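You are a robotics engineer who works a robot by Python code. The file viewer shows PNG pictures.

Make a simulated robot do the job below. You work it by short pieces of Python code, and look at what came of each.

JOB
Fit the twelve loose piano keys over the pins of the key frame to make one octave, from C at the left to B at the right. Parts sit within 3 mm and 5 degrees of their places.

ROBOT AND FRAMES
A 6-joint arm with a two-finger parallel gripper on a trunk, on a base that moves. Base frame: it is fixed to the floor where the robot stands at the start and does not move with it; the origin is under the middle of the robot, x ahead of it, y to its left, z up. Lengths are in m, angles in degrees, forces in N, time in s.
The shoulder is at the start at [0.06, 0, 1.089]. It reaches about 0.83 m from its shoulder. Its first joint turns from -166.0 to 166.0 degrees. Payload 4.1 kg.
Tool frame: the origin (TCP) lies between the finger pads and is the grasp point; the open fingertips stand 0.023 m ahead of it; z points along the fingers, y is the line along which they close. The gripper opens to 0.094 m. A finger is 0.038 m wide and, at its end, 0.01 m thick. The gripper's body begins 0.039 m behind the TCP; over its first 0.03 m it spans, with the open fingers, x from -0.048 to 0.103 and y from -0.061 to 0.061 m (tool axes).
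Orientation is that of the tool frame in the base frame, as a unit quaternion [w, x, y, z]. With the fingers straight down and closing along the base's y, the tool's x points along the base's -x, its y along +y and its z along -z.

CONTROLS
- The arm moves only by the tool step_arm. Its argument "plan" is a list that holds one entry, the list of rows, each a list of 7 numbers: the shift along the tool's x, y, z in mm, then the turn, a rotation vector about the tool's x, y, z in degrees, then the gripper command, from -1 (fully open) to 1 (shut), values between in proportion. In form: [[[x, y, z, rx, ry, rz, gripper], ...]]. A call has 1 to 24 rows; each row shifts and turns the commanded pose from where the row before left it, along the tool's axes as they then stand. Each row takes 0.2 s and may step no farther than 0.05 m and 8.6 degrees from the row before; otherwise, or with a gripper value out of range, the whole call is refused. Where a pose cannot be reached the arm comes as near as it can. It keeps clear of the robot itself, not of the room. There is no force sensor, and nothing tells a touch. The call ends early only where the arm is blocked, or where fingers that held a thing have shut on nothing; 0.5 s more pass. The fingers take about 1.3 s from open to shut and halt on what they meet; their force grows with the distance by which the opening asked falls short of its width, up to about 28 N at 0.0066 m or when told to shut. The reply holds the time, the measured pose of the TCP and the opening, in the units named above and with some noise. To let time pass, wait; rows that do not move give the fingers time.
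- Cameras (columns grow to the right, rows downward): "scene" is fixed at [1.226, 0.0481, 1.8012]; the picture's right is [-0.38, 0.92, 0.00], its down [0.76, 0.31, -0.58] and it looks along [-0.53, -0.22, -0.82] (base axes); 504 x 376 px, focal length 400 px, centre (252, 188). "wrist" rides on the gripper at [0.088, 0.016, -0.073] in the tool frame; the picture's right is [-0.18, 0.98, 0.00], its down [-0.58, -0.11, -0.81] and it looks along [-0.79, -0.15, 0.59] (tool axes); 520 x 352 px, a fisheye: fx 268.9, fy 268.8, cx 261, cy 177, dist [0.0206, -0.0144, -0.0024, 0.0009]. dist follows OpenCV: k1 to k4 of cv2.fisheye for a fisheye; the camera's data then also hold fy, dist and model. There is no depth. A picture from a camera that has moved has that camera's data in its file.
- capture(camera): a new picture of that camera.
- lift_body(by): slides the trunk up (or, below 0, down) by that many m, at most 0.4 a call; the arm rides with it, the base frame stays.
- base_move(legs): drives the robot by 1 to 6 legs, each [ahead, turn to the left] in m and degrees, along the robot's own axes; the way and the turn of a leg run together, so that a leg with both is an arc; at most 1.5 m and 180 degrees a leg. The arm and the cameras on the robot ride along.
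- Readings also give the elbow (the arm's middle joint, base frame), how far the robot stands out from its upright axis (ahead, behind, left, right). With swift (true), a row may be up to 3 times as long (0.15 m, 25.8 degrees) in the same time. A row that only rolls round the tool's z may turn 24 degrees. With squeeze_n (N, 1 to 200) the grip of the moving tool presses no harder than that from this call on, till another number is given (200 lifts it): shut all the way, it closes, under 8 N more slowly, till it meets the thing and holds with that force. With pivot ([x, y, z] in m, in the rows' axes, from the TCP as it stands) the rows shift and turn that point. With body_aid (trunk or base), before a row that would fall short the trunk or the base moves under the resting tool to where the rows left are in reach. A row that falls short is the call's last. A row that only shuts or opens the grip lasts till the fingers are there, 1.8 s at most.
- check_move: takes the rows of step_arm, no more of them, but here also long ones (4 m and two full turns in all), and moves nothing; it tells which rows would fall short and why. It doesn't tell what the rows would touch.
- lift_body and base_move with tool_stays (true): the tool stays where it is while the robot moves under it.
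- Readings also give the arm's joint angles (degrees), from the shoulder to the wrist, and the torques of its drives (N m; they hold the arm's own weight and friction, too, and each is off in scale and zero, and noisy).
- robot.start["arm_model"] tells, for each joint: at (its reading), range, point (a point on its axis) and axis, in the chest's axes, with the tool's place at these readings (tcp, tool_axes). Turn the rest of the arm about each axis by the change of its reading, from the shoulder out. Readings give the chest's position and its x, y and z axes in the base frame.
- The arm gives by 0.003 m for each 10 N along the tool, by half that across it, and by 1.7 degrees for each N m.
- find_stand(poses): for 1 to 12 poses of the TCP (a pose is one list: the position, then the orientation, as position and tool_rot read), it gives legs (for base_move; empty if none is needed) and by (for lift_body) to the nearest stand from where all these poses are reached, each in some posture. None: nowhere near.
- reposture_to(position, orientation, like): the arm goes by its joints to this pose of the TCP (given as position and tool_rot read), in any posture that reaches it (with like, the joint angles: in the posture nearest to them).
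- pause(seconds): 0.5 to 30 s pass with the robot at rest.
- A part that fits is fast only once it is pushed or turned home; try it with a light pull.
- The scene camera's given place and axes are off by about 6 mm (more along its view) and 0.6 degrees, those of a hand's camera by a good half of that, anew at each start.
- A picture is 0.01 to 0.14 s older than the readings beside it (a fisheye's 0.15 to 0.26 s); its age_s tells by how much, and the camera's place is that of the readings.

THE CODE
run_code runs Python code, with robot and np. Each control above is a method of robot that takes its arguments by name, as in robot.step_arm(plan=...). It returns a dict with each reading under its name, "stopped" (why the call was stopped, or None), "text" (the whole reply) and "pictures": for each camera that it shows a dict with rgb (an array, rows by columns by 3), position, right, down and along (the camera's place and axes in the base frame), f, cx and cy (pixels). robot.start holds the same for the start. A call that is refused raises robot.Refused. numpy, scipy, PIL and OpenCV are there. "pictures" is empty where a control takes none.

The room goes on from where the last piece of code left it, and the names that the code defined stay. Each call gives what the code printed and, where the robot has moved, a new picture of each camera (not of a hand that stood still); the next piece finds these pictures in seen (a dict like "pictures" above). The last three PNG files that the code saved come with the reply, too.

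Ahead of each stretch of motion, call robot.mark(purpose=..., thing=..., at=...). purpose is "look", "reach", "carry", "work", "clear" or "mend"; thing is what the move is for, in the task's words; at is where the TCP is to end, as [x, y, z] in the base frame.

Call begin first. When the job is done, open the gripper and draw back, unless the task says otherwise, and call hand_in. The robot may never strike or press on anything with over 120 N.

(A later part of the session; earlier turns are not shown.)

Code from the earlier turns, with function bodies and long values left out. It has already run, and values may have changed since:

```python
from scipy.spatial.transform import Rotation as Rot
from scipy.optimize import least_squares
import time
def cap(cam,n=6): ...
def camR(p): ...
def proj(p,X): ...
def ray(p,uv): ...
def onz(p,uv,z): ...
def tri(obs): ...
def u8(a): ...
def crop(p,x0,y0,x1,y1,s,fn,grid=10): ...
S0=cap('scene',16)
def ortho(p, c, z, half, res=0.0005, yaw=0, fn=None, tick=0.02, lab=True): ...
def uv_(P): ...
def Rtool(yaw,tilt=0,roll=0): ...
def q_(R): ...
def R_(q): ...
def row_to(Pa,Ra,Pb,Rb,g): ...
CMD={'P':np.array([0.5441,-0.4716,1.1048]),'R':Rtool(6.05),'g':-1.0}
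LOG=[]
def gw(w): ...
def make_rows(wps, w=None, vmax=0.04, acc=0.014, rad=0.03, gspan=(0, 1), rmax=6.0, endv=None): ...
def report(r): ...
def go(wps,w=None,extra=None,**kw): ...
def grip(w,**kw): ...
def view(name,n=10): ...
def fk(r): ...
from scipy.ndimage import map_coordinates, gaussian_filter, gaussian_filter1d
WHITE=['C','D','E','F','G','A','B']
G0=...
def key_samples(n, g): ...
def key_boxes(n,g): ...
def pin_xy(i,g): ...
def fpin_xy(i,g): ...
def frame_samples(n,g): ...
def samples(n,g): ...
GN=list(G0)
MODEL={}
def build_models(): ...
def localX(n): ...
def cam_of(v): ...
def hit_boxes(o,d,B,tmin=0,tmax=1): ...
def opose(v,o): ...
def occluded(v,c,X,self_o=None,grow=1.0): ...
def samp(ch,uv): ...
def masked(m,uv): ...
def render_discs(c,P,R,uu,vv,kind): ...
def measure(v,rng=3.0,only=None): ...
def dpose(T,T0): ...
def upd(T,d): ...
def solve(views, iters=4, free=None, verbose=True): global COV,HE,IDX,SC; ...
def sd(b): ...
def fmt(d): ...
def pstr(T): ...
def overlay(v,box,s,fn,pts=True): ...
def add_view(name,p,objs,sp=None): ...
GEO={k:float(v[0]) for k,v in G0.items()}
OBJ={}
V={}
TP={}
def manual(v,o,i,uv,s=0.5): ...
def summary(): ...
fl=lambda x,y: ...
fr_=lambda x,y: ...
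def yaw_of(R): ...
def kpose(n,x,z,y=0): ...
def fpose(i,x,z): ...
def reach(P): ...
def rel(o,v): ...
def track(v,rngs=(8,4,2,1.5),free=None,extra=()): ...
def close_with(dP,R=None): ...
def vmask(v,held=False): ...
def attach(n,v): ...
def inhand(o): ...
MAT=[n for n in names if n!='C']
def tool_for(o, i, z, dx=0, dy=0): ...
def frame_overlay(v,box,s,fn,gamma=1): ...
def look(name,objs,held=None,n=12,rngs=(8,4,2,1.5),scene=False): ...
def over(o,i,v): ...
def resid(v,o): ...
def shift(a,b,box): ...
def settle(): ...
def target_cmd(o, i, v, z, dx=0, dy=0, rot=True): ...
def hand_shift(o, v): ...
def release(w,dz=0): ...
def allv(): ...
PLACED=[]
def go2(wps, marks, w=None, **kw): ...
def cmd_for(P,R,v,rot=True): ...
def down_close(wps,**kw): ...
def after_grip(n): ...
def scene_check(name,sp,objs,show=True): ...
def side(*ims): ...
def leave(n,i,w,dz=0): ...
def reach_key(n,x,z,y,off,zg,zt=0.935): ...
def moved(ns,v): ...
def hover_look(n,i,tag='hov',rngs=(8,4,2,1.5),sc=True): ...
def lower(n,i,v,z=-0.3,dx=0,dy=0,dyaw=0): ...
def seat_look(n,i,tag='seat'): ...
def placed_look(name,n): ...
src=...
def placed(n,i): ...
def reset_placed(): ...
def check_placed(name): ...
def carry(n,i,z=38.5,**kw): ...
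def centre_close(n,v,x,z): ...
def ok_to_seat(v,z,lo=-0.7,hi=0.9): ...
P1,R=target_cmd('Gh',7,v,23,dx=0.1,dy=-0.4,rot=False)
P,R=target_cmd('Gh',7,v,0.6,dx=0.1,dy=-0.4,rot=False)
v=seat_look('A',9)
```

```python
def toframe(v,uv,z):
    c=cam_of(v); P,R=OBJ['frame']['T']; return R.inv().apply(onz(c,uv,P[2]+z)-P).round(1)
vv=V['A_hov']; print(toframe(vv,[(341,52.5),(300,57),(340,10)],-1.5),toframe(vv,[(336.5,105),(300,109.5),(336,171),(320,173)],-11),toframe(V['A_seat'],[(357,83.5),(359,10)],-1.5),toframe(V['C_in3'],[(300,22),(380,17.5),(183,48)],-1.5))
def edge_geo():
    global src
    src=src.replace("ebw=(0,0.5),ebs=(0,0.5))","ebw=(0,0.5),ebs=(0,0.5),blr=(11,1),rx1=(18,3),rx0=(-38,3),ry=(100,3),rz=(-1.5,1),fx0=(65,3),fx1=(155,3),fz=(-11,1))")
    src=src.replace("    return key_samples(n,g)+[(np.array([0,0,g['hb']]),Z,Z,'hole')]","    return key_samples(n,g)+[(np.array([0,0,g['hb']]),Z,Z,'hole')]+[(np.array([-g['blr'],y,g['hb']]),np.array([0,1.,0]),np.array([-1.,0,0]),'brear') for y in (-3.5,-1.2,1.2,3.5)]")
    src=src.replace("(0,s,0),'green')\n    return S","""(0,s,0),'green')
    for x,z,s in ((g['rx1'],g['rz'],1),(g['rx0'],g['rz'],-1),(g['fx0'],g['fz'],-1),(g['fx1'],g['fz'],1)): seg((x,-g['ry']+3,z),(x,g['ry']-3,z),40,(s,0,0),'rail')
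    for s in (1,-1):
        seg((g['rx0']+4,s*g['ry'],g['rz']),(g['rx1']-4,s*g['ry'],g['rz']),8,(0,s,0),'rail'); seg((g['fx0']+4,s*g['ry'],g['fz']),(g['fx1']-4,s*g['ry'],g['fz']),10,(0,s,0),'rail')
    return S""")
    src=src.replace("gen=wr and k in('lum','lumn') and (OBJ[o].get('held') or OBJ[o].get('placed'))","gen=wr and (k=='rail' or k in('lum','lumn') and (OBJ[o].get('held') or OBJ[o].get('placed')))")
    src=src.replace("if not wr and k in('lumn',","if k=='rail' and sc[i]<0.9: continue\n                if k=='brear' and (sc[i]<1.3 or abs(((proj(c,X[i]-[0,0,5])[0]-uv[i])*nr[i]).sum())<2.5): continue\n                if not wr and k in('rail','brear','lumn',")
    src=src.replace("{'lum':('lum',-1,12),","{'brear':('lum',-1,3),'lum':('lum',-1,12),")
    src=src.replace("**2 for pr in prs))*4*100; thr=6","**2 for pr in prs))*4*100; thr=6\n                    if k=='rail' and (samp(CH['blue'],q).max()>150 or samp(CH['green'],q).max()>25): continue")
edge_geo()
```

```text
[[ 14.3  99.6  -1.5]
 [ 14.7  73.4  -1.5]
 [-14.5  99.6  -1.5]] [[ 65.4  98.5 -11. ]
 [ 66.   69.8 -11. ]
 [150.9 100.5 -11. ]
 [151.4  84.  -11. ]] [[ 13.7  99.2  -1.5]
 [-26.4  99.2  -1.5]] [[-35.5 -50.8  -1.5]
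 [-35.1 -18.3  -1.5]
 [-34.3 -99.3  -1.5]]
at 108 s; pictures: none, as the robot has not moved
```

```python
src=src.replace("rx1=(18,3),rx0=(-38,3),ry=(100,3)","rx1=(14,3),rx0=(-35,3),ry=(99.3,3)").replace("fx0=(65,3),fx1=(155,3)","fx0=(65.5,3),fx1=(150.7,3)")
exec(src); build_models()
for k in GN: GEO.setdefault(k,float(G0[k][0]))
for o in PLACED: OBJ[o]['skip']=('bot','hole')
def placed(n,i):
    Pf,Rf=OBJ['frame']['T']; T=(Pf+Rf.apply(np.r_[pin_xy(i,GEO),0.3]),Rf)
    OBJ[n+'p']=dict(n=n,T=T,prior=(T,[0.3,0.3,0.3],[0.5,0.3,0.3]),placed=True,skip=('bot','hole'),slot=i); PLACED.append(n+'p')
for nm in ('G_hov','G_in1','G_seat','A_hov','A_seat'): V[nm]['aux']=False
V['D_in1']['occ']=['Dh','Cp']
for nm in ('G_hov','G_in1'): V[nm]['objs'].append('Gh'); V[nm]['occ']=[]
V['A_hov']['objs'].append('Ah'); V['A_hov']['occ']=[]
t=time.time()
for rng in (2.5,1.5):
    for v_ in allv():
        if v_['cam']=='wrist': measure(v_,rng)
    solve(allv(),3); 
    Pf,Rf=OBJ['frame']['T']
    for o in PLACED: OBJ[o]['prior']=((Pf+Rf.apply(np.r_[pin_xy(OBJ[o]['slot'],GEO),0.3]),Rf),[0.3,0.3,0.15],[0.4,0.1,0.2])
solve(allv(),2); summary(); print(time.time()-t)
for nm,o,i in (('C_in1','Ch',0),('C_in2','Ch',0),('G_hov','Gh',7),('G_in1','Gh',7),('G_seat','Gh',7),('A_hov','Ah',9),('A_seat','Ah',9)):
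    print(nm,fmt(dpose(V[nm]['T'],V[nm]['cmd'])),end=' '); over(o,i,V[nm])
for o in PLACED: print(o,end=' '); over(o,OBJ[o]['slot'],v)
overlay(V['A_seat'],(0,0,400,230),4,'a.png')
```

```text
{'G_grip': (275, 0.08), 'G_hov': (265, 0.13), 'G_in1': (269, 0.1), 'G_seat': (220, 0.1), 'A_above': (133, 0.13), 'A_grip': (139, 0.14), 'A_hov': (374, 0.12), 'A_seat': (259, 0.16)}
{'G_grip': (275, 0.08), 'G_hov': (266, 0.11), 'G_in1': (268, 0.09), 'G_seat': (222, 0.09), 'A_above': (133, 0.13), 'A_grip': (139, 0.14), 'A_hov': (375, 0.1), 'A_seat': (258, 0.13)}
{'G_grip': (275, 0.08), 'G_hov': (266, 0.11), 'G_in1': (268, 0.09), 'G_seat': (222, 0.09), 'A_above': (133, 0.13), 'A_grip': (139, 0.14), 'A_hov': (375, 0.1), 'A_seat': (258, 0.13)}
HE [1.56, 0.8, -1.81, 0.04, 0.12, 0.22] [0.18 0.21 0.19 0.02 0.03 0.04] 
SC [4.76, 2.59, -3.64, 0.17, 0.59, -0.23] zmat [np.float64(825.4425865319772)] [0.18] 
frame [787.67, -452.27, 853.54] ypr [25.09, 0.0, 0.01] [0.18 0.15 0.22 0.02 0.02 0.04]
w=12.56(0.02) h=19.97(0.06) hb=25.00(0.06) bl=11.14(0.03) hw=21.74(0.06) ww=12.19(0.04) Lw=200.04(0.35) Lk=179.42(0.36) xh=109.09(0.18) xe=158.46(0.20) wh=22.33(0.11) xk0=32.84(0.05) xk0t=32.96(0.13) xk1=120.95(0.57) hk=33.21(0.08) wk=9.77(0.10) p=13.69(0.02) dxb=20.99(0.04) hp=33.00(3.00) rw=6.00(1.00) xfw=134.75(0.18) xfb=83.56(0.12) zf=-8.13(0.10) rf=9.00(1.00) hf=18.00(4.00) bx0=-192.61(0.35) bx1=-167.00(0.34) by=89.02(0.35) bz=-1.24(0.42) ebw=0.05(0.01) ebs=0.16(0.01) blr=10.90(0.02) rx1=14.70(0.07) rx0=-34.72(0.06) ry=99.84(0.12) rz=-1.92(0.10) fx0=67.04(0.12) fx1=154.78(0.23) fz=-11.97(0.13)
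14.29049563407898
C_in1 [1.81, 0.27, -0.69, 0.33, -0.07, -0.03] hole-pin [-0.01  0.53 25.99] rpy [ 0.06 -0.05 -0.39] front [ 0.02 -0.39 26.11]
C_in2 [2.11, 0.63, -0.7, 0.29, -0.03, -0.11] hole-pin [ 0.21  0.37 12.37] rpy [ 0.04  0.   -0.37] front [ 0.24 -0.51 12.37]
G_hov [1.73, -1.87, -0.34, 0.16, -0.26, -0.13] hole-pin [-1.07 -0.98 38.32] rpy [ 0.1  -0.26 -0.1 ] front [-1.06 -1.22 38.94]
G_in1 [2.16, -0.91, 1.08, -0.32, -0.14, 0.14] hole-pin [ 0.18  0.52 27.01] rpy [-0.28  0.05  0.17] front [ 0.17  0.93 26.87]
G_seat [2.13, -0.05, 0.97, -0.2, -0.15, -0.01] hole-pin [0.08 0.43 0.92] rpy [-0.18 -0.    0.02] front [0.08 0.47 0.92]
A_hov [1.37, -1.21, 0.41, -0.13, -0.03, 0.16] hole-pin [-1.3  -0.27 39.28] rpy [-0.07  0.05  0.16] front [-1.3   0.11 39.17]
A_seat [2.42, -0.76, 0.15, -0.07, -0.04, 0.17] hole-pin [ 0.43 -0.13  0.35] rpy [-0.02  0.01  0.17] front [0.43 0.28 0.33]
Cp hole-pin [-0.51 -0.66  0.3 ] rpy [-0.02  0.02  0.05] front [-0.51 -0.55  0.24]
Dp hole-pin [ 0.41 -0.27  0.28] rpy [ 0.04 -0.05 -0.14] front [ 0.42 -0.59  0.4 ]
Ep hole-pin [-0.79 -0.34  0.23] rpy [ 0.61 -0.23  0.08] front [-0.79 -0.16  0.75]
Fp hole-pin [0.38 0.02 0.43] rpy [ 0.37 -0.07  0.06] front [0.38 0.17 0.64]
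Gp hole-pin [-0.46  0.34  0.19] rpy [-0.1   0.01 -0.1 ] front [-0.45  0.12  0.16]
at 108 s; pictures: a.png
```

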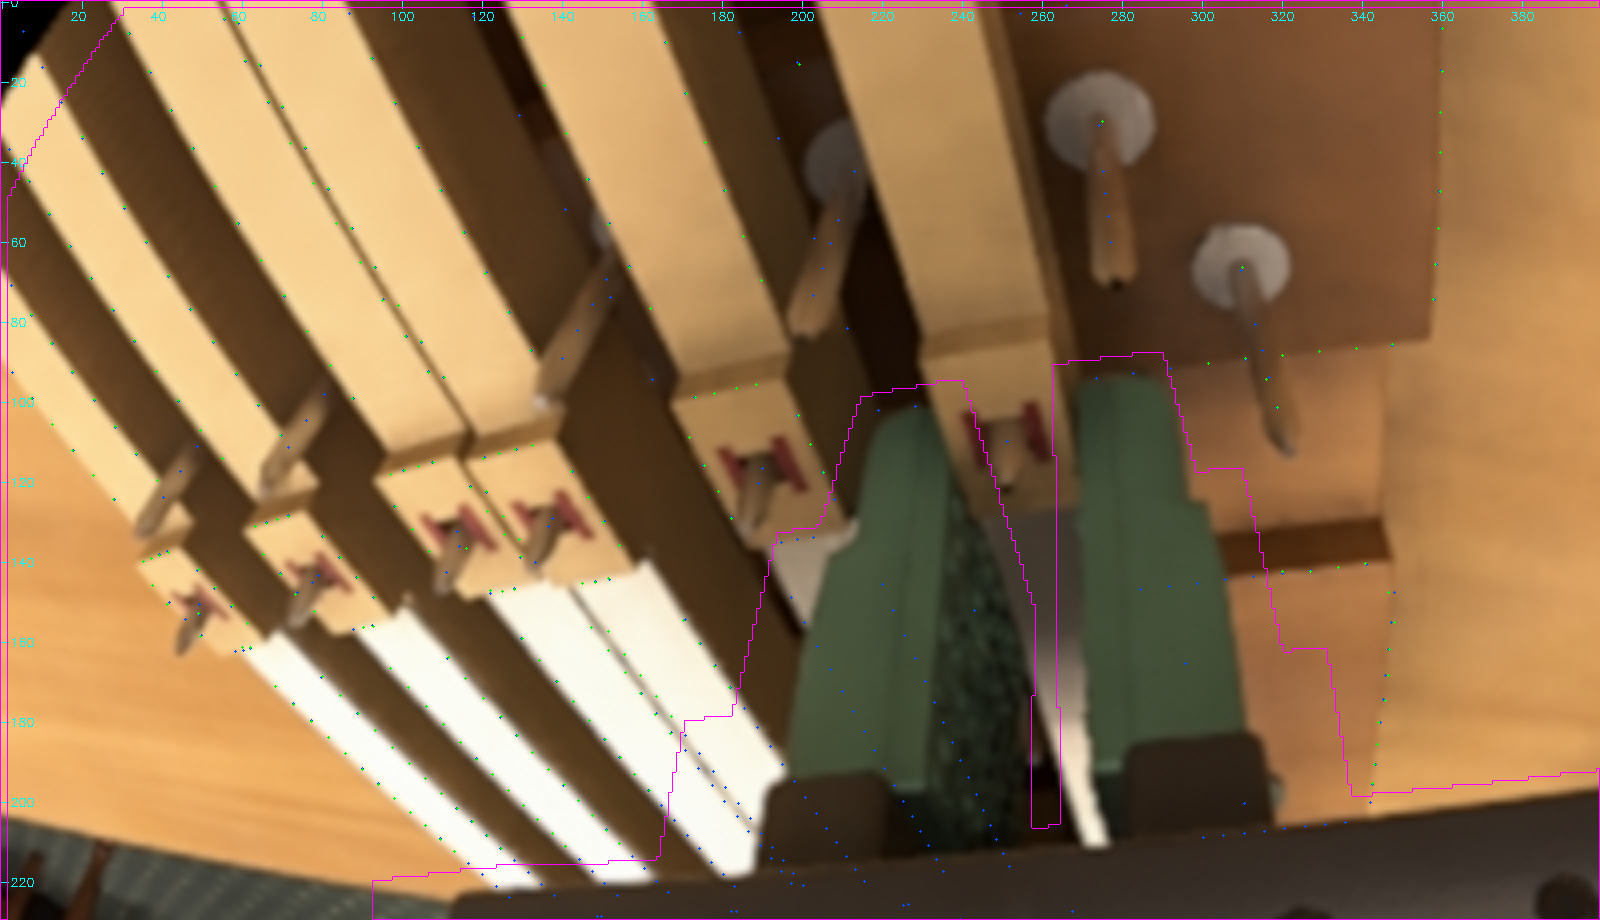

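```python
def check_placed(name):
    keep={o:dict(OBJ[o]) for o in PLACED}; reset_placed()
    for o in PLACED: OBJ[o]['prior']=(OBJ[o]['T'],[0.3,0.3,0.6],[0.5,0.6,0.3])
    sp=cap('scene',3); scene_check(name,sp,PLACED); print('frame shift',shift(S0,sp,(172,215,190,275)))
    OBJ.update(keep); crop(sp,85,140,195,280,7,'a.png')
leave('A',9,0.0178)
v=reach_key('B',20,39,0,(0.8,0,-1.0),38)
check_placed('sc6'); solve(allv(),2,verbose=False); print(rel('B',v))
assert abs(dpose(v['T'],v['cmd'])[2])<3 and LOG[-1]['r']['joint torques'][1]<-14.5
v=centre_close('B',v,20,38)
OFFF=np.array([1.8,-1.0,0.2]); OFFR=[0.0,-0.15,0]
carry('B',11)
def hover_look(n,i,tag='hov',rngs=(8,4,2,1.5),sc=True,full=True):
    o=n+'h'; v=look(n+'_'+tag,['frame']+PLACED+[k for k in MAT if k=='b1'],o,scene=sc,rngs=rngs)
    track(v,(1.5,),free={'v:'+v['tn']}|{'o:'+k for k in PLACED})
    if sc: V['s_'+v['name']]['aux']=True
    if full: solve(allv(),2,verbose=False)
    d,a=over(o,i,v); v['hs']=hand_shift(o,v); v['d']=d; v['a']=a; print('vis-cmd',fmt(dpose(v['T'],v['cmd'])))
    if sc:
        sv=V['s_'+v['name']]; measure(sv,2); L=sv['obs'][o]
        if len(L):
            Xl=localX(n)[L[:,0].astype(int)]; P,R=opose(sv,o); e=((proj(cam_of(sv),P+R.apply(Xl))-L[:,1:3])*L[:,3:5]).sum(1)+GEO['ebs']; k=(MODEL[n]['O'][L[:,0].astype(int),1]>0)&(Xl[:,0]>60)
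            if k.any(): print('scene: front is %.2f mm to +y of the model'%(-np.median(e[k])*2.8))
    return v
v=hover_look('B',11); overlay(v,(0,0,520,230),3,'b.png')
```

```text
t 108.5 pos [0.7854, -0.4013, 0.8912] dP [ 2.1 -1.3 -0.8] dR [-0.06  0.02  0.23] gap 0.018 stopped None 
   q [27.1, 49.6, 0.0, 81.7, -0.1, 48.7, -46.2] tq [0.42, -16.99, -0.32, -5.19, -0.02, 0.05, -0.01] chest [0.223, -0.2139, 1.0894]
t 111.2 pos [0.7618, -0.1039, 0.8659] dP [ 1.8 -1.5  0.5] dR [-0.12  0.11  0.05] gap 0.018 stopped None 
   q [-6.2, 45.9, 0.0, 94.8, -0.1, 39.5, 6.9] tq [0.21, -16.54, -0.32, -4.53, 0.13, -0.09, 0.02] chest [0.2228, -0.2136, 1.0894]
t 111.7 pos [0.7617, -0.104, 0.8663] dP [ 1.7 -1.6  0.9] dR [-0.12  0.11  0.05] gap 0.018 stopped None 
   q [-6.2, 45.9, 0.0, 94.9, -0.1, 39.5, 6.8] tq [0.24, -16.28, -0.58, -4.64, -0.01, 0.05, 0.03] chest [0.2229, -0.2136, 1.0894]
{'B_above': (167, 0.08)}
B_above vis-cmd [1.75, -1.36, 0.05, -0.11, 0.17, 0.09] vis-read [0.48, 0.36, -0.3, 0.05, 0.01, 0.05] sd [0.05 0.04 0.03 0.02 0.04 0.03]
key in hand(level axes): [-20.69   1.54 -40.11] rpy [ 0.1  -0.18 -0.09]
Cp hole-pin [-0.1  -0.06  0.64] rpy [0.2  0.17 0.1 ] front [-0.11  0.16  0.24]
Dp hole-pin [-0.01 -0.06  0.41] rpy [ 0.14  0.02 -0.11] front [-0.01 -0.32  0.37]
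Ep hole-pin [-0.08 -0.49  1.03] rpy [ 0.95  0.17 -0.13] front [-0.09 -0.78  0.58]
Fp hole-pin [ 0.12 -0.27  0.28] rpy [0.32 0.03 0.  ] front [ 0.12 -0.27  0.24]
Gp hole-pin [-0.03 -0.21  0.63] rpy [ 0.28  0.28 -0.06] front [-0.03 -0.36 -0.02]
Ap hole-pin [ 0.01 -0.1   0.33] rpy [0.19 0.08 0.19] front [0.02 0.34 0.13]
frame shift [-0.05, 0.03, 0.99]
key in hand(level axes): [-20.69   1.55 -40.11] rpy [ 0.1  -0.18 -0.08]
adjust [ 0.   1.3 -2.1]
t 112.6 pos [0.7613, -0.1033, 0.8629] dP [ 1.5 -2.2 -0.5] dR [-0.12  0.11  0.05] gap 0.0123 stopped None 
   q [-6.3, 46.4, 0.0, 94.6, -0.1, 39.3, 6.9] tq [0.1, -16.32, -0.4, -4.65, 0.03, -0.03, 0.06] chest [0.2229, -0.2136, 1.0894]
t 113.1 pos [0.7613, -0.1033, 0.8629] dP [ 1.5 -2.2 -0.5] dR [-0.12  0.11  0.05] gap 0.0123 stopped None 
   q [-6.3, 46.4, 0.0, 94.6, -0.1, 39.3, 6.9] tq [0.33, -16.19, -0.4, -4.93, 0.03, 0.14, 0.04] chest [0.2229, -0.2136, 1.0894]
{'B_grip': (141, 0.07)}
vis-cmd [2.36, -1.31, -1.0, -0.12, 0.2, 0.11] sd [0.08 0.08 0.04 0.04 0.04 0.04]
before Bh [-21.31   0.26 -37.02] rpy [ 0.1  -0.21 -0.11]
{'B_grip': (171, 0.08)}
after  Bh [-21.26   0.45 -36.99] rpy [ 0.05 -0.34 -0.02] 30 [0.27 0.13 0.32 0.28 0.38 0.11]
t 115.7 pos [0.7753, -0.3744, 0.9285] dP [ 1.7 -0.1 -0.2] dR [-0.25 -0.08  0.18] gap 0.0123 stopped None 
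   q [24.6, 42.9, 0.0, 87.0, -0.5, 50.4, -43.5] tq [0.25, -17.03, -0.41, -5.25, 0.1, -0.03, -0.03] chest [0.2229, -0.2137, 1.0894]
t 116.2 pos [0.7752, -0.3743, 0.9287] dP [ 1.6  0.  -0. ] dR [-0.25 -0.08  0.18] gap 0.0123 stopped None 
   q [24.6, 42.9, 0.0, 87.1, -0.5, 50.4, -43.5] tq [-0.03, -17.05, -0.32, -5.56, -0.06, 0.01, 0.02] chest [0.2229, -0.2137, 1.0894]
{'B_hov': (405, 0.22)}
B_hov vis-cmd [1.33, 0.89, -0.54, -0.31, -0.14, 0.14] vis-read [-0.49, 0.86, -0.53, -0.12, -0.11, -0.07] sd [0.08 0.05 0.04 0.02 0.03 0.03]
{'B_hov': (407, 0.12)}
hole-pin [ 0.46  1.73 37.79] rpy [-0.27  0.17  0.09] front [ 0.47  1.95 37.42]
key shift in hand [0.07, -0.02, -0.24, 0.08, 0.18, -0.0] n 30
vis-cmd [1.46, 0.92, -0.53, -0.31, -0.11, 0.1]
scene: front is -0.83 mm to +y of the model
at 116 s; pictures: scene, wrist, a.png, b.png
```

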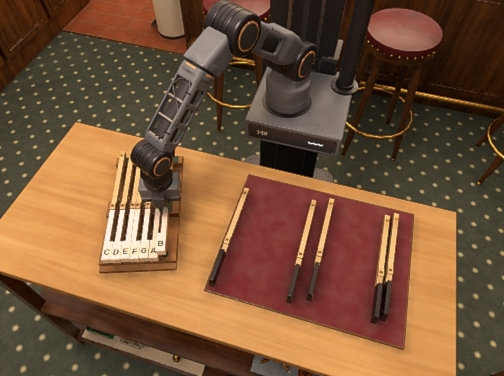

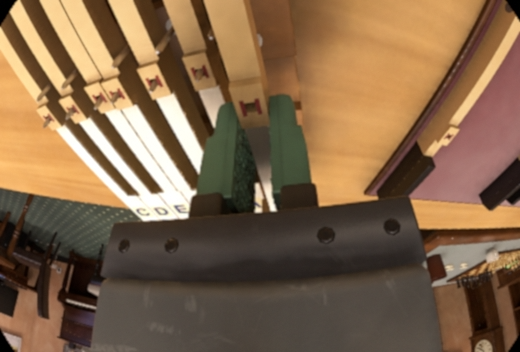

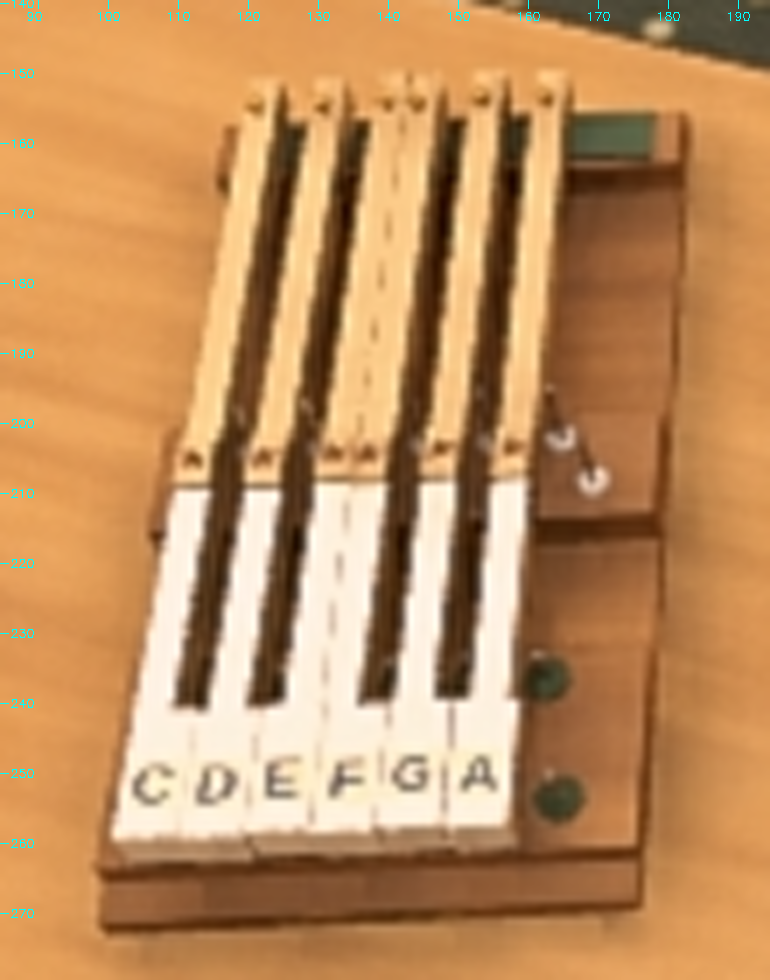

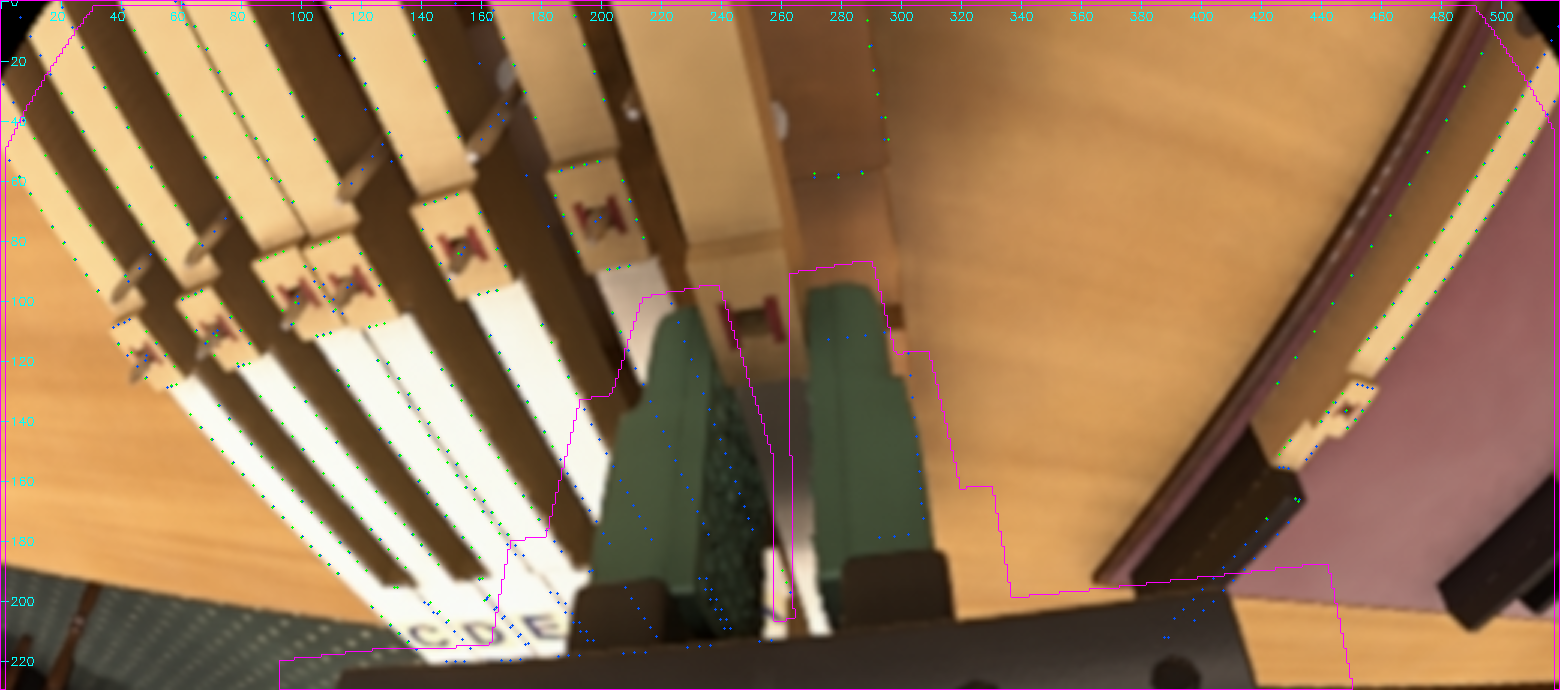

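```python
def nudge(n,i,v,tag,k=0.85,z=35.3,dyaw=0,dx=0,dy=0):
    o=n+'h'; P,R=target_cmd(o,i,v,z,dx=dx+(1-k)*v['d'][0],dy=dy+(1-k)*v['d'][1],rot=False)
    if dyaw:
        Q=Rot.from_euler('z',dyaw,degrees=True); h=v['T'][1].apply(OBJ[o]['T'][0])/1000; P=P+h-Q.apply(h); R=Q*R
    go([(P,R)],acc=0.004); settle(); return hover_look(n,i,tag,rngs=(4,2,1.5))
def seat_look(n,i,tag='seat'):
    v=hover_look(n,i,tag)
    side(frame_overlay(v,(120,0,400,215),3,None,0.7),crop(V['s_'+v['name']]['pic'],85,150,185,280,5,None)).save('a.png'); return v
v=nudge('B',11,v,'hov2',k=0.8)
if np.abs(v['d'][:2]).max()<0.9 and -0.2<v['d'][1]+135*np.radians(v['a'][2])<1.3:
    lower('B',11,v,z=0.2,dx=0.5*v['d'][0],dy=0.6*v['d'][1]); v=seat_look('B',11)
```

```text
t 116.9 pos [0.7756, -0.376, 0.9255] dP [ 1.8 -0.2 -0.7] dR [-0.25 -0.08  0.18] gap 0.0123 stopped None 
   q [24.8, 43.4, 0.0, 86.6, -0.5, 50.3, -43.7] tq [-0.05, -16.93, -0.21, -5.61, -0.03, -0.09, -0.04] chest [0.2229, -0.2137, 1.0894]
t 117.4 pos [0.7755, -0.3759, 0.9256] dP [ 1.7 -0.1 -0.6] dR [-0.25 -0.08  0.18] gap 0.0123 stopped None 
   q [24.8, 43.3, 0.0, 86.6, -0.5, 50.3, -43.7] tq [-0.14, -16.92, -0.33, -5.39, -0.05, 0.0, 0.04] chest [0.2229, -0.2137, 1.0894]
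{'B_hov2': (401, 0.17)}
B_hov2 vis-cmd [2.08, 0.36, -0.21, -0.3, -0.13, 0.12] vis-read [0.42, 1.0, 0.51, -0.14, -0.07, -0.04] sd [0.08 0.05 0.04 0.02 0.03 0.03]
{'B_hov2': (401, 0.14)}
hole-pin [ 0.34 -0.42 35.68] rpy [-0.26  0.14  0.13] front [ 0.35 -0.11 35.37]
key shift in hand [-0.02, -0.01, -0.22, 0.08, 0.32, -0.01] n 29
vis-cmd [2.04, 0.33, -0.2, -0.29, -0.13, 0.14]
scene: front is -0.75 mm to +y of the model
t 119.5 pos [0.7748, -0.3746, 0.8912] dP [1.2 1.1 0.5] dR [-0.25 -0.08  0.18] gap 0.0123 stopped None 
   q [24.7, 47.1, 0.0, 86.8, -0.5, 46.4, -43.6] tq [0.09, -17.02, -0.51, -5.35, -0.04, -0.03, 0.03] chest [0.2229, -0.2137, 1.0894]
t 120.0 pos [0.7749, -0.3746, 0.8913] dP [1.3 1.1 0.6] dR [-0.25 -0.08  0.18] gap 0.0123 stopped None 
   q [24.7, 47.1, 0.0, 86.8, -0.5, 46.4, -43.6] tq [0.25, -17.13, -0.42, -5.14, -0.05, 0.01, 0.01] chest [0.2229, -0.2137, 1.0894]
{'B_seat': (333, 0.2)}
B_seat vis-cmd [2.09, 0.48, 0.46, -0.2, -0.15, 0.07] vis-read [0.13, -0.49, -0.12, -0.09, -0.12, -0.07] sd [0.06 0.04 0.03 0.02 0.03 0.03]
{'B_seat': (333, 0.13)}
hole-pin [ 0.25 -0.15  0.99] rpy [-0.17  0.1   0.09] front [0.25 0.06 0.77]
key shift in hand [0.04, -0.08, -0.39, 0.06, 0.41, -0.11] n 32
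vis-cmd [2.12, 0.44, 0.47, -0.19, -0.13, 0.09]
scene: front is -0.19 mm to +y of the model
at 120 s; pictures: scene, wrist, a.png
```

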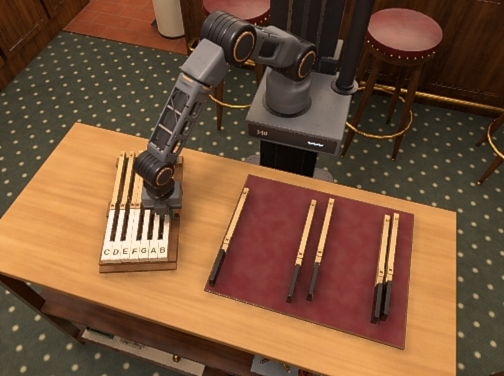

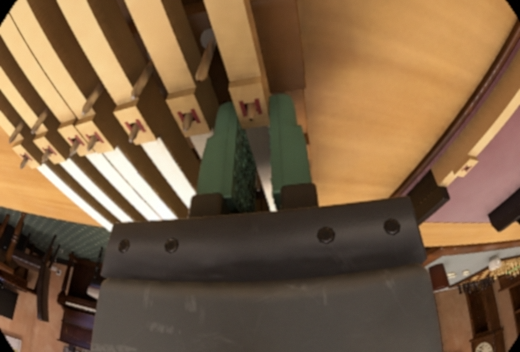

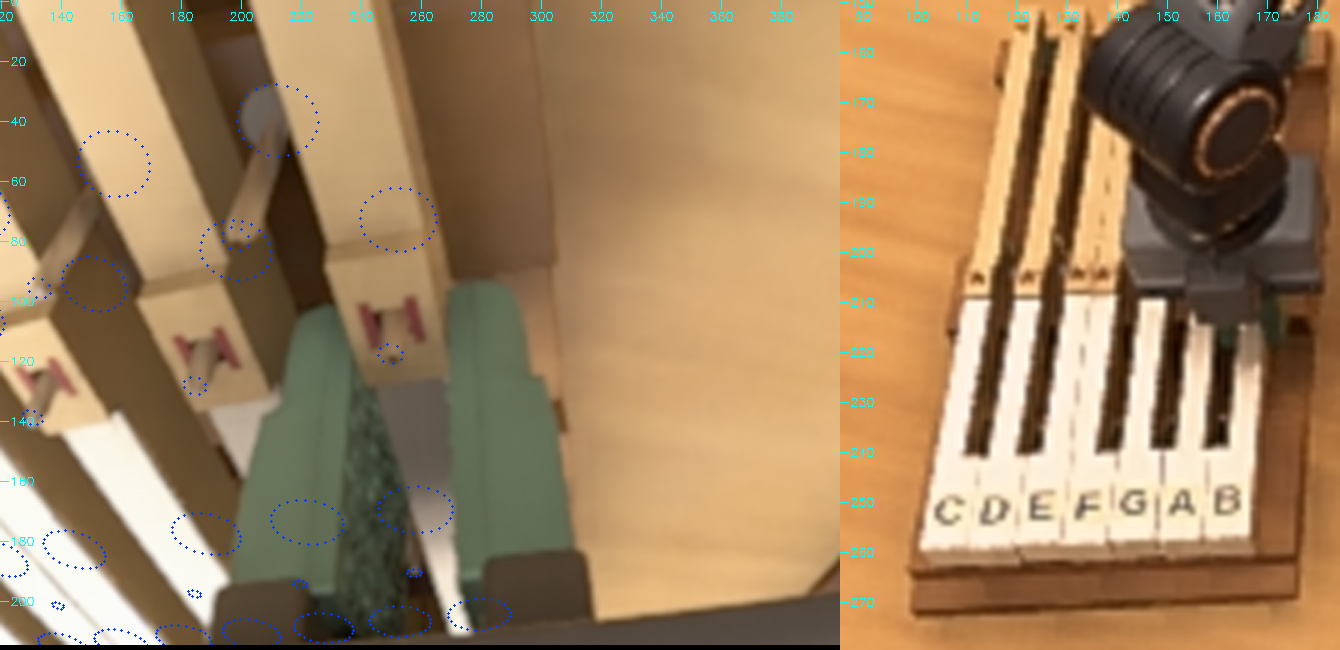

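```python
for n in WHITE: print(inhand(n+'h'))
leave('B',11,0.0178,dz=-0.0005)
v=reach_key('b1',53,49,0,(1.3,-0.5,-0.8),48.5)
check_placed('sc7'); solve(allv(),2,verbose=False); print(rel('b1',v))
q=dict(v['pic']); q['rgb']=255*(q['rgb']/255)**0.6
overlay(dict(v,pic=q),(0,0,520,230),3,'b.png')
```

```text
Ch [-12.44   0.45 -26.33] rpy [ 0.18  0.07 -0.02]
Dh [-11.49   0.56 -37.26] rpy [0.32 0.09 0.04]
Eh [-33.59   0.54 -37.33] rpy [ 0.27 -0.21 -0.09]
Fh [-33.6    0.42 -40.41] rpy [ 0.23 -0.04 -0.09]
Gh [-19.95   0.43 -38.26] rpy [ 0.03 -0.23 -0.03]
Ah [-19.64   0.48 -38.24] rpy [0.13 0.04 0.02]
Bh [-21.26   0.43 -37.  ] rpy [ 0.04 -0.35 -0.03]
t 121.1 pos [0.7748, -0.3758, 0.8903] dP [ 1.2 -0.1  0.1] dR [-0.25 -0.08  0.18] gap 0.0181 stopped None 
   q [24.8, 47.1, 0.0, 86.8, -0.5, 46.3, -43.7] tq [0.22, -16.84, -0.68, -5.26, -0.13, -0.06, 0.04] chest [0.2229, -0.2137, 1.0894]
t 123.5 pos [0.8363, -0.1913, 0.8747] dP [ 2.3 -0.8 -0.5] dR [-0.23 -0.01 -0.19] gap 0.0181 stopped None 
   q [4.3, 53.9, 0.0, 76.7, -0.2, 49.3, -3.6] tq [0.16, -17.93, -0.29, -5.36, 0.08, -0.11, 0.04] chest [0.2229, -0.2136, 1.0894]
t 124.0 pos [0.8364, -0.1912, 0.8751] dP [ 2.4 -0.7 -0.1] dR [-0.23 -0.01 -0.07] gap 0.0181 stopped None 
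   q [4.3, 53.9, 0.0, 76.7, -0.2, 49.3, -3.6] tq [0.3, -18.42, -0.4, -5.37, -0.02, -0.06, 0.02] chest [0.2229, -0.2136, 1.0894]
{'b1_above': (29, 0.15)}
b1_above vis-cmd [1.83, 0.04, -0.55, -0.17, -0.11, -0.11] vis-read [-0.26, 0.79, -0.89, 0.01, 0.0, -0.03] sd [0.16 0.1  0.34 0.1  0.1  0.08]
key in hand(level axes): [-53.65  -0.43 -49.16] rpy [0.18 0.09 0.11]
Cp hole-pin [-0.09 -0.55  1.34] rpy [ 0.77  0.13 -0.01] front [-0.09 -0.57  1.1 ]
Dp hole-pin [-0.   -0.58  1.1 ] rpy [ 0.64 -0.1  -0.17] front [-0.   -0.99  1.35]
Ep hole-pin [-0.05 -0.89  1.5 ] rpy [ 1.26  0.16 -0.15] front [-0.06 -1.25  1.06]
Fp hole-pin [ 0.15 -0.71  0.72] rpy [0.8  0.05 0.01] front [ 0.15 -0.68  0.7 ]
Gp hole-pin [-0.02 -0.77  1.18] rpy [ 0.89  0.18 -0.11] front [-0.01 -1.03  0.79]
Ap hole-pin [ 0.02 -0.9   1.09] rpy [ 0.99 -0.08 -0.1 ] front [ 0.01 -1.14  1.25]
Bp hole-pin [ 0.13 -0.92  0.72] rpy [1.01 0.08 0.04] front [ 0.13 -0.82  0.45]
frame shift None
key in hand(level axes): [-53.65  -0.42 -49.18] rpy [0.18 0.09 0.11]
at 124 s; pictures: scene, wrist, a.png, b.png
```

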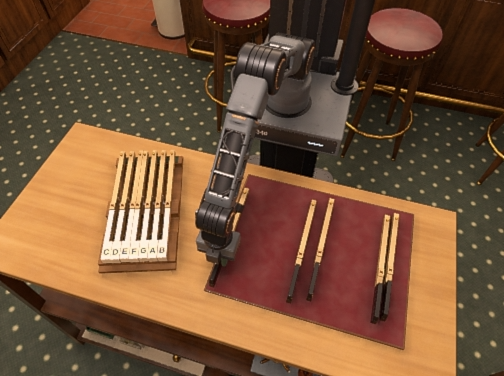

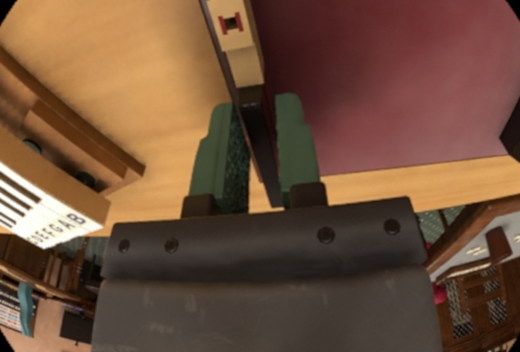

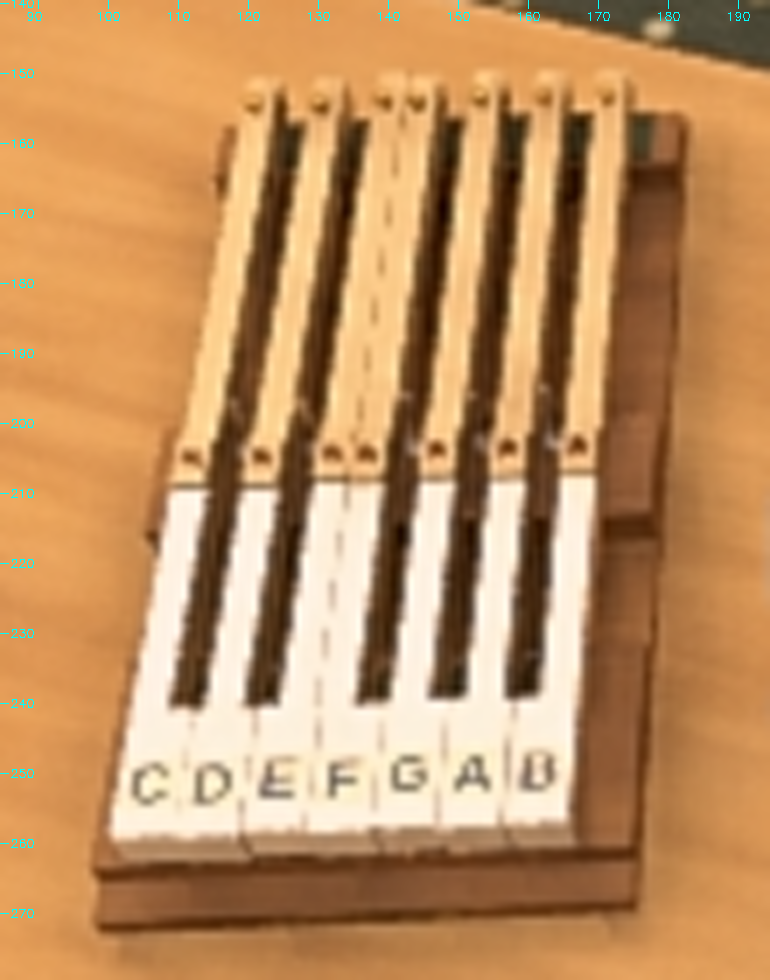

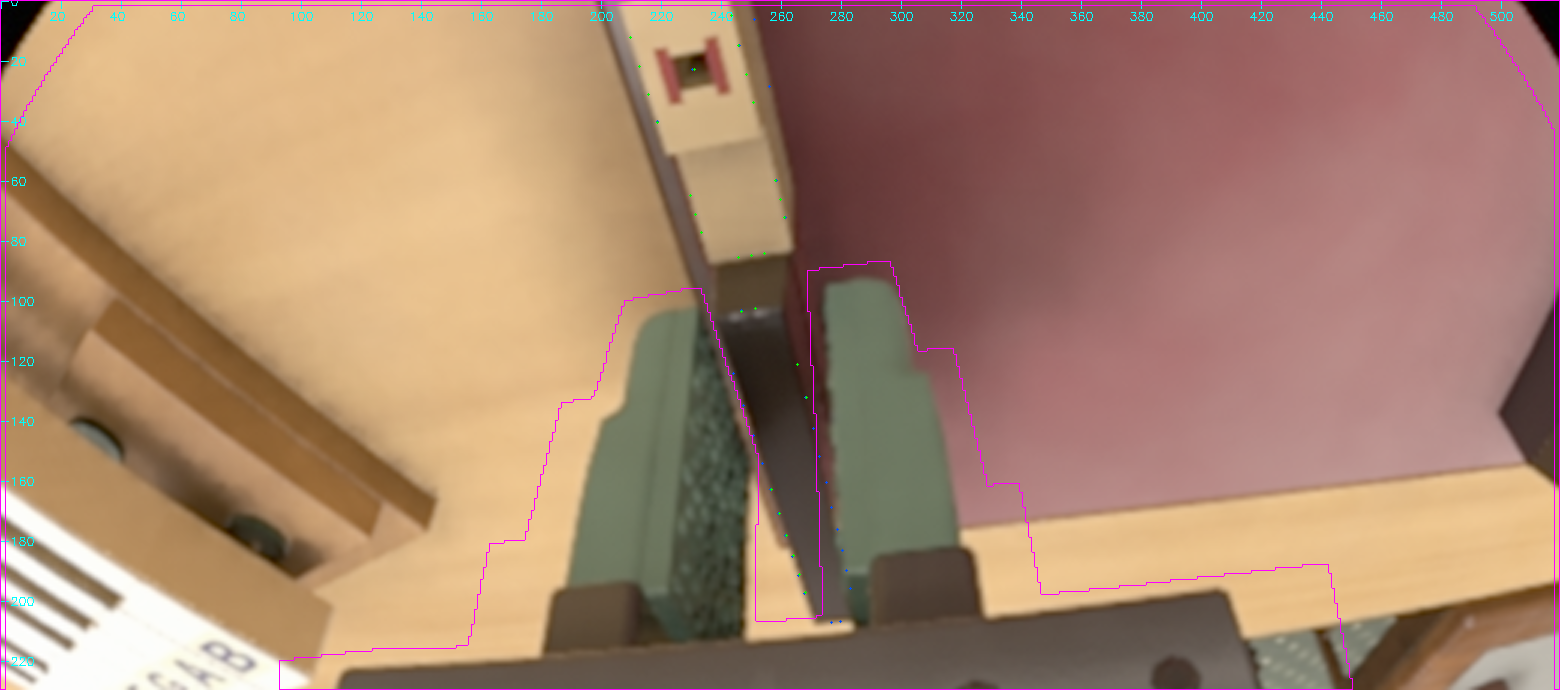

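```python
def archive(objs,suf):
    for o in objs: OBJ[o+suf]=dict(OBJ[o])
    for v_ in V.values():
        for key in ('objs','occ'):
            if key in v_: v_[key]=[(o+suf if o in objs else o) for o in v_[key]]
        for o in objs:
            if o in v_.get('obs',{}): v_['obs'][o+suf]=v_['obs'].pop(o)
def frame_motion(pa,pb,boxes=((-200,-150,-85,40,20),(-60,40,-85,40,22),(90,170,-85,40,22))):
    # planar motion of the frame between two scene pictures, from top-down patches
    c=cam_of(V['S']); Pf,Rf=OBJ['frame']['T']; out=[]
    for x0,x1,y0,y1,z in boxes:
        X,Y=np.meshgrid(np.arange(x0,x1,1.),np.arange(y0,y1,1.),indexing='ij'); Q=np.c_[X.ravel(),Y.ravel(),np.full(X.size,z)]
        A=gaussian_filter(pa['rgb'].mean(2),0.7); B=gaussian_filter(pb['rgb'].mean(2),0.7); a=samp(A,proj(c,Pf+Rf.apply(Q)))
        f=least_squares(lambda p:(samp(B,proj(c,Pf+Rf.apply(Q+[p[0],p[1],0])))*p[2]+p[3]-a),[0.01,0.01,1,0],diff_step=None); out.append([(x0+x1)/2,*f.x[:2]])
    out=np.array(out); k,b=np.polyfit(out[:,0],out[:,2],1); print(out.round(2).tolist()); return out[:,1].mean(),b,np.degrees(k)
dx,dy,da=frame_motion(V['sc6']['pic'],V['sc7']['pic']); print(dx,dy,da)
def move_frame(dx,dy,da,suf):
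    archive(['frame']+PLACED,suf); Pf,Rf=OBJ['frame']['T']; Pn=Pf+Rf.apply([dx,dy,0]); Rn=Rf*Rot.from_euler('z',da,degrees=True)
    OBJ['frame']['T']=(Pn,Rn); OBJ['frame']['prior']=((Pn,Rn),0.02,0.005)
    for o in PLACED:
        P,R=OBJ[o]['T']; nom=np.r_[pin_xy(OBJ[o]['slot'],GEO),0.3]; l=np.clip(Rf.inv().apply(P-Pf)-nom,-0.5,0.5)*[0.8,0.3,0]
        T=(Pn+Rn.apply(nom+l),Rn); OBJ[o]['T']=T; OBJ[o]['prior']=(T,[0.25,0.3,0.15],[0.4,0.1,0.2])
move_frame(dx,dy,da,'_0')
def attach(n,v):
    P,R=OBJ[n]['T']; Pt,Rt=v['T']; p=Rt.inv().apply(P-Pt); p[1]=0.47; a=(Rtool(0)*Rt.inv()*R).as_rotvec(degrees=True); a[2]=-0.03
    T=(p,Rtool(0).inv()*Rot.from_rotvec(a,degrees=True))
    OBJ[n+'h']=dict(n=n,T=T,held=True,prior=(T,[0.5,0.3,0.4],[0.6,0.3,0.08]),skip=('bot',))
def after_grip(n):
    v0=V[[k for k in V if k.startswith(n+'_')][-1]]; settle(); MAT.remove(n)
    p=view(n+'_grip',16); v=add_view(n+'_grip',p,MAT); v['cmd']=(CMD['P']*1000,CMD['R']); v['logi']=len(LOG)-1
    # the key may be pushed sideways by the fingers, but keeps its height
    OBJ[n+'g']=dict(n=n,T=OBJ[n]['T'],prior=(OBJ[n]['T'],[0.1,0.7,0.03],[0.6,0.02,0.2])); v['objs'].append(n+'g'); v['between']=n+'g'; v['aux']=True
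    T=(v0['T'][0]+v['cmd'][0]-v0['cmd'][0],v0['T'][1]); TP[v['tn']]['T']=T; v['T']=T
    track(v,free={'v:'+v['tn'],'o:'+n+'g'}); print('vis-cmd',fmt(dpose(v['T'],v['cmd'])),'sd',sd('v:'+n+'_grip')); print(rel(n+'g',v))
    keep=OBJ[n]['T']; OBJ[n]['T']=OBJ[n+'g']['T']; attach(n,v); OBJ[n]['T']=keep
    print('before',inhand(n+'h')); v['objs']=[n+'h']; v['obs']={}; v['aux']=False
    track(v,(3,1.5),free={'o:'+n+'h'}); print('after ',inhand(n+'h'),len(v['obs'][n+'h']),sd('o:'+n+'h')); return v
def centre_close(n,v,x,z):
    P,R=cmd_for(*kpose(n,x,z,-0.45),v,False); d=(P-CMD['P'])*1000; Rk=OBJ[n]['T'][1]; dl=Rk.inv().apply(d)
    if abs(dl[0])<1.5: dl[0]=0
    if np.abs(dl).max()<0.8: dl[:]=0
    print('adjust',dl.round(1)); close_with(Rk.apply(dl)); v=after_grip(n)
    assert LOG[-1]['r']['finger_gap']>0.007
    return v
v=centre_close('b1',V['b1_above'],53,48.5)
q=dict(v['pic']); q['rgb']=255*(q['rgb']/255)**0.6
overlay(dict(v,pic=q),(160,0,360,220),5,'a.png'); print(resid(v,'b1h'))
```

```text
[[-175.0, -0.01, -0.58], [-10.0, -0.04, -0.99], [130.0, -0.06, -1.19]]
-0.034792445130654735 -0.9586992341577572 -0.11586955773725936
adjust [ 0.  -0.9 -0.8]
t 124.8 pos [0.8359, -0.191, 0.8743] dP [ 1.8  0.4 -0.1] dR [-0.23 -0.01 -0.07] gap 0.0105 stopped None 
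   q [4.3, 54.1, 0.0, 76.6, -0.2, 49.2, -3.7] tq [0.49, -18.07, -0.33, -5.28, -0.04, -0.01, -0.04] chest [0.2229, -0.2136, 1.0894]
t 125.3 pos [0.8359, -0.191, 0.8743] dP [ 1.8  0.4 -0.1] dR [-0.23 -0.01 -0.07] gap 0.0105 stopped None 
   q [4.3, 54.1, 0.0, 76.6, -0.2, 49.2, -3.7] tq [0.15, -18.01, -0.49, -5.25, 0.01, -0.03, 0.04] chest [0.2229, -0.2136, 1.0894]
{'b1_grip': (28, 0.18)}
vis-cmd [2.27, 0.17, -0.88, -0.23, -0.1, 0.01] sd [0.19 0.63 0.34 0.1  0.1  0.09]
key in hand(level axes): [-54.1    0.56 -48.07] rpy [ 0.22  0.08 -0.03]
before b1h [-54.1    0.47 -48.07] rpy [ 0.22  0.08 -0.03]
{'b1_grip': (28, 0.16)}
after  b1h [-54.08   0.52 -48.05] rpy [ 0.11 -0.01 -0.03] 28 [0.17 0.17 0.28 0.4  0.22 0.07]
lumn(-6,6):0.03 lumn(-2,6):0.09 lumn(2,6):0.10 lumn(6,6):0.12 lumn(-6,-6):0.00 lumn(-2,-6):0.09 lumn(2,-6):-0.02 lumn(6,-6):-0.05 lumn(32,-2):-0.06 lumn(32,0):0.00 lumn(32,2):-0.20 dark(32,-1):0.17 dark(32,1):0.15 lumn(20,6):0.06 lumn(23,6):0.08 lumn(27,6):0.15 lumn(20,-6):0.12 lumn(23,-6):-0.08 lumn(27,-6):0.17 dark(44,-4):0.32 dark(51,-4):-0.05 dark(58,-4):0.68 dark(65,-4):-0.57 dark(72,-4):-1.53 dark(79,-4):0.46 dark(86,-4):0.59 hole(0,0):0.03 hole(0,0):0.66
at 125 s; pictures: scene, wrist, a.png
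```

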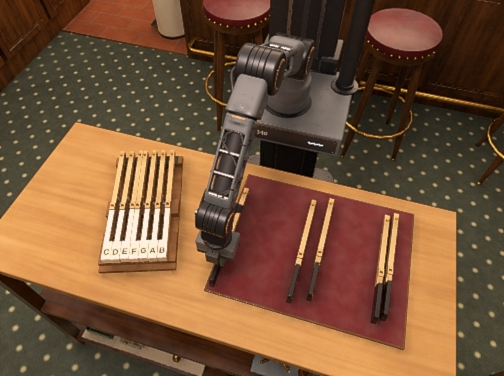

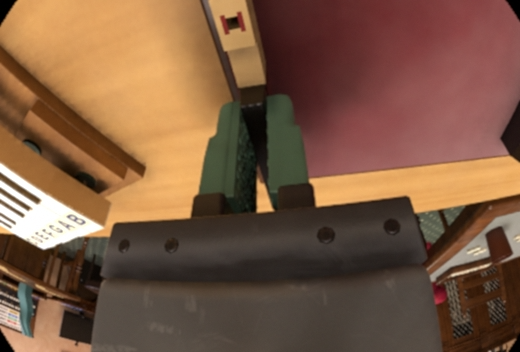

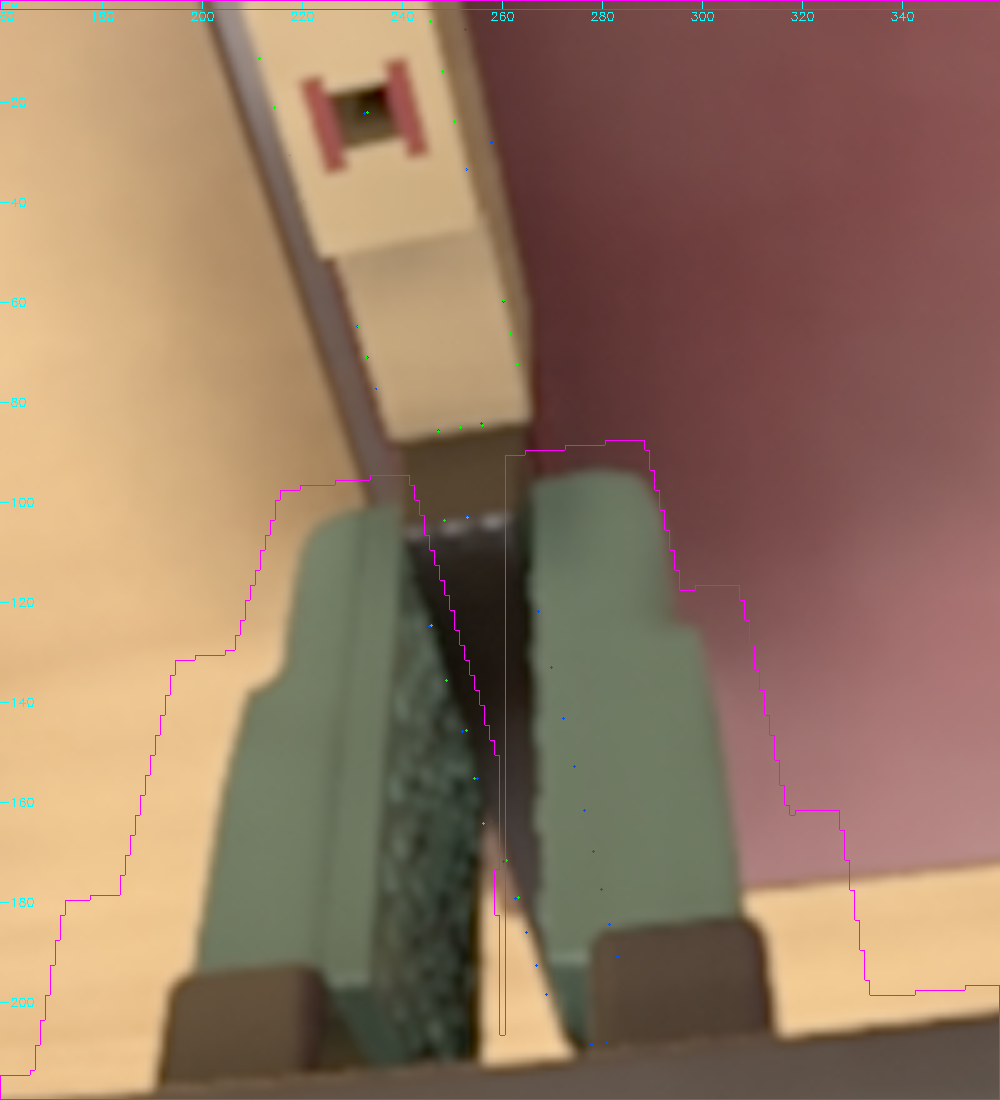

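```python
PITCH=0.8
def tool_for(o,i,z,dx=0,dy=0):
    Pf,Rf=OBJ['frame']['T']; Pk=Pf+Rf.apply(np.r_[pin_xy(i,GEO),0]+[dx,dy,z]); Ph,Rh=OBJ[o]['T']
    Rt=Rf*Rot.from_euler('y',PITCH,degrees=True)*Rh.inv(); return (Pk-Rt.apply(Ph))/1000,Rt
OFFF=np.array([1.8,0.0,-0.3]); OFFR=[0.15,-0.1,0.05]
print(reach(tool_for('b1h',1,56)[0]))
carry('b1',1,acc=0.013)
v=hover_look('b1',1); overlay(v,(0,0,520,230),3,'a.png'); frame_overlay(v,(100,0,520,215),3,'b.png',0.8);
```

```text
0.633
t 128.2 pos [0.8458, -0.4956, 0.9412] dP [ 2.7 -0.4  1.8] dR [-0.26 -0.16  0.13] gap 0.0105 stopped None 
   q [32.9, 66.4, 0.0, 40.6, -1.0, 73.3, -51.6] tq [-0.09, -21.13, -0.3, -5.96, -0.08, 0.08, 0.07] chest [0.2229, -0.2137, 1.0894]
t 128.7 pos [0.8459, -0.4953, 0.9415] dP [ 2.8 -0.1  2.1] dR [-0.26 -0.16  0.13] gap 0.0105 stopped None 
   q [32.9, 66.3, 0.0, 40.7, -1.0, 73.3, -51.5] tq [0.02, -20.75, -0.33, -6.02, -0.14, 0.02, 0.01] chest [0.2229, -0.2137, 1.0894]
{'b1_hov': (338, 0.24)}
b1_hov vis-cmd [2.59, -0.09, 1.92, -0.27, -0.17, 0.11] vis-read [0.03, 0.45, 0.13, -0.09, -0.01, 0.02] sd [0.1  0.06 0.11 0.05 0.05 0.03]
{'b1_hov': (338, 0.14)}
hole-pin [ 0.57 -0.8  40.9 ] rpy [-0.3   0.94  0.06] front [ 0.55 -0.69 39.19]
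key shift in hand [0.24, -0.05, -0.24, -0.11, -0.28, 0.11] n 27
vis-cmd [2.61, -0.15, 1.97, -0.18, -0.11, 0.11]
at 129 s; pictures: scene, wrist, a.png, b.png
```

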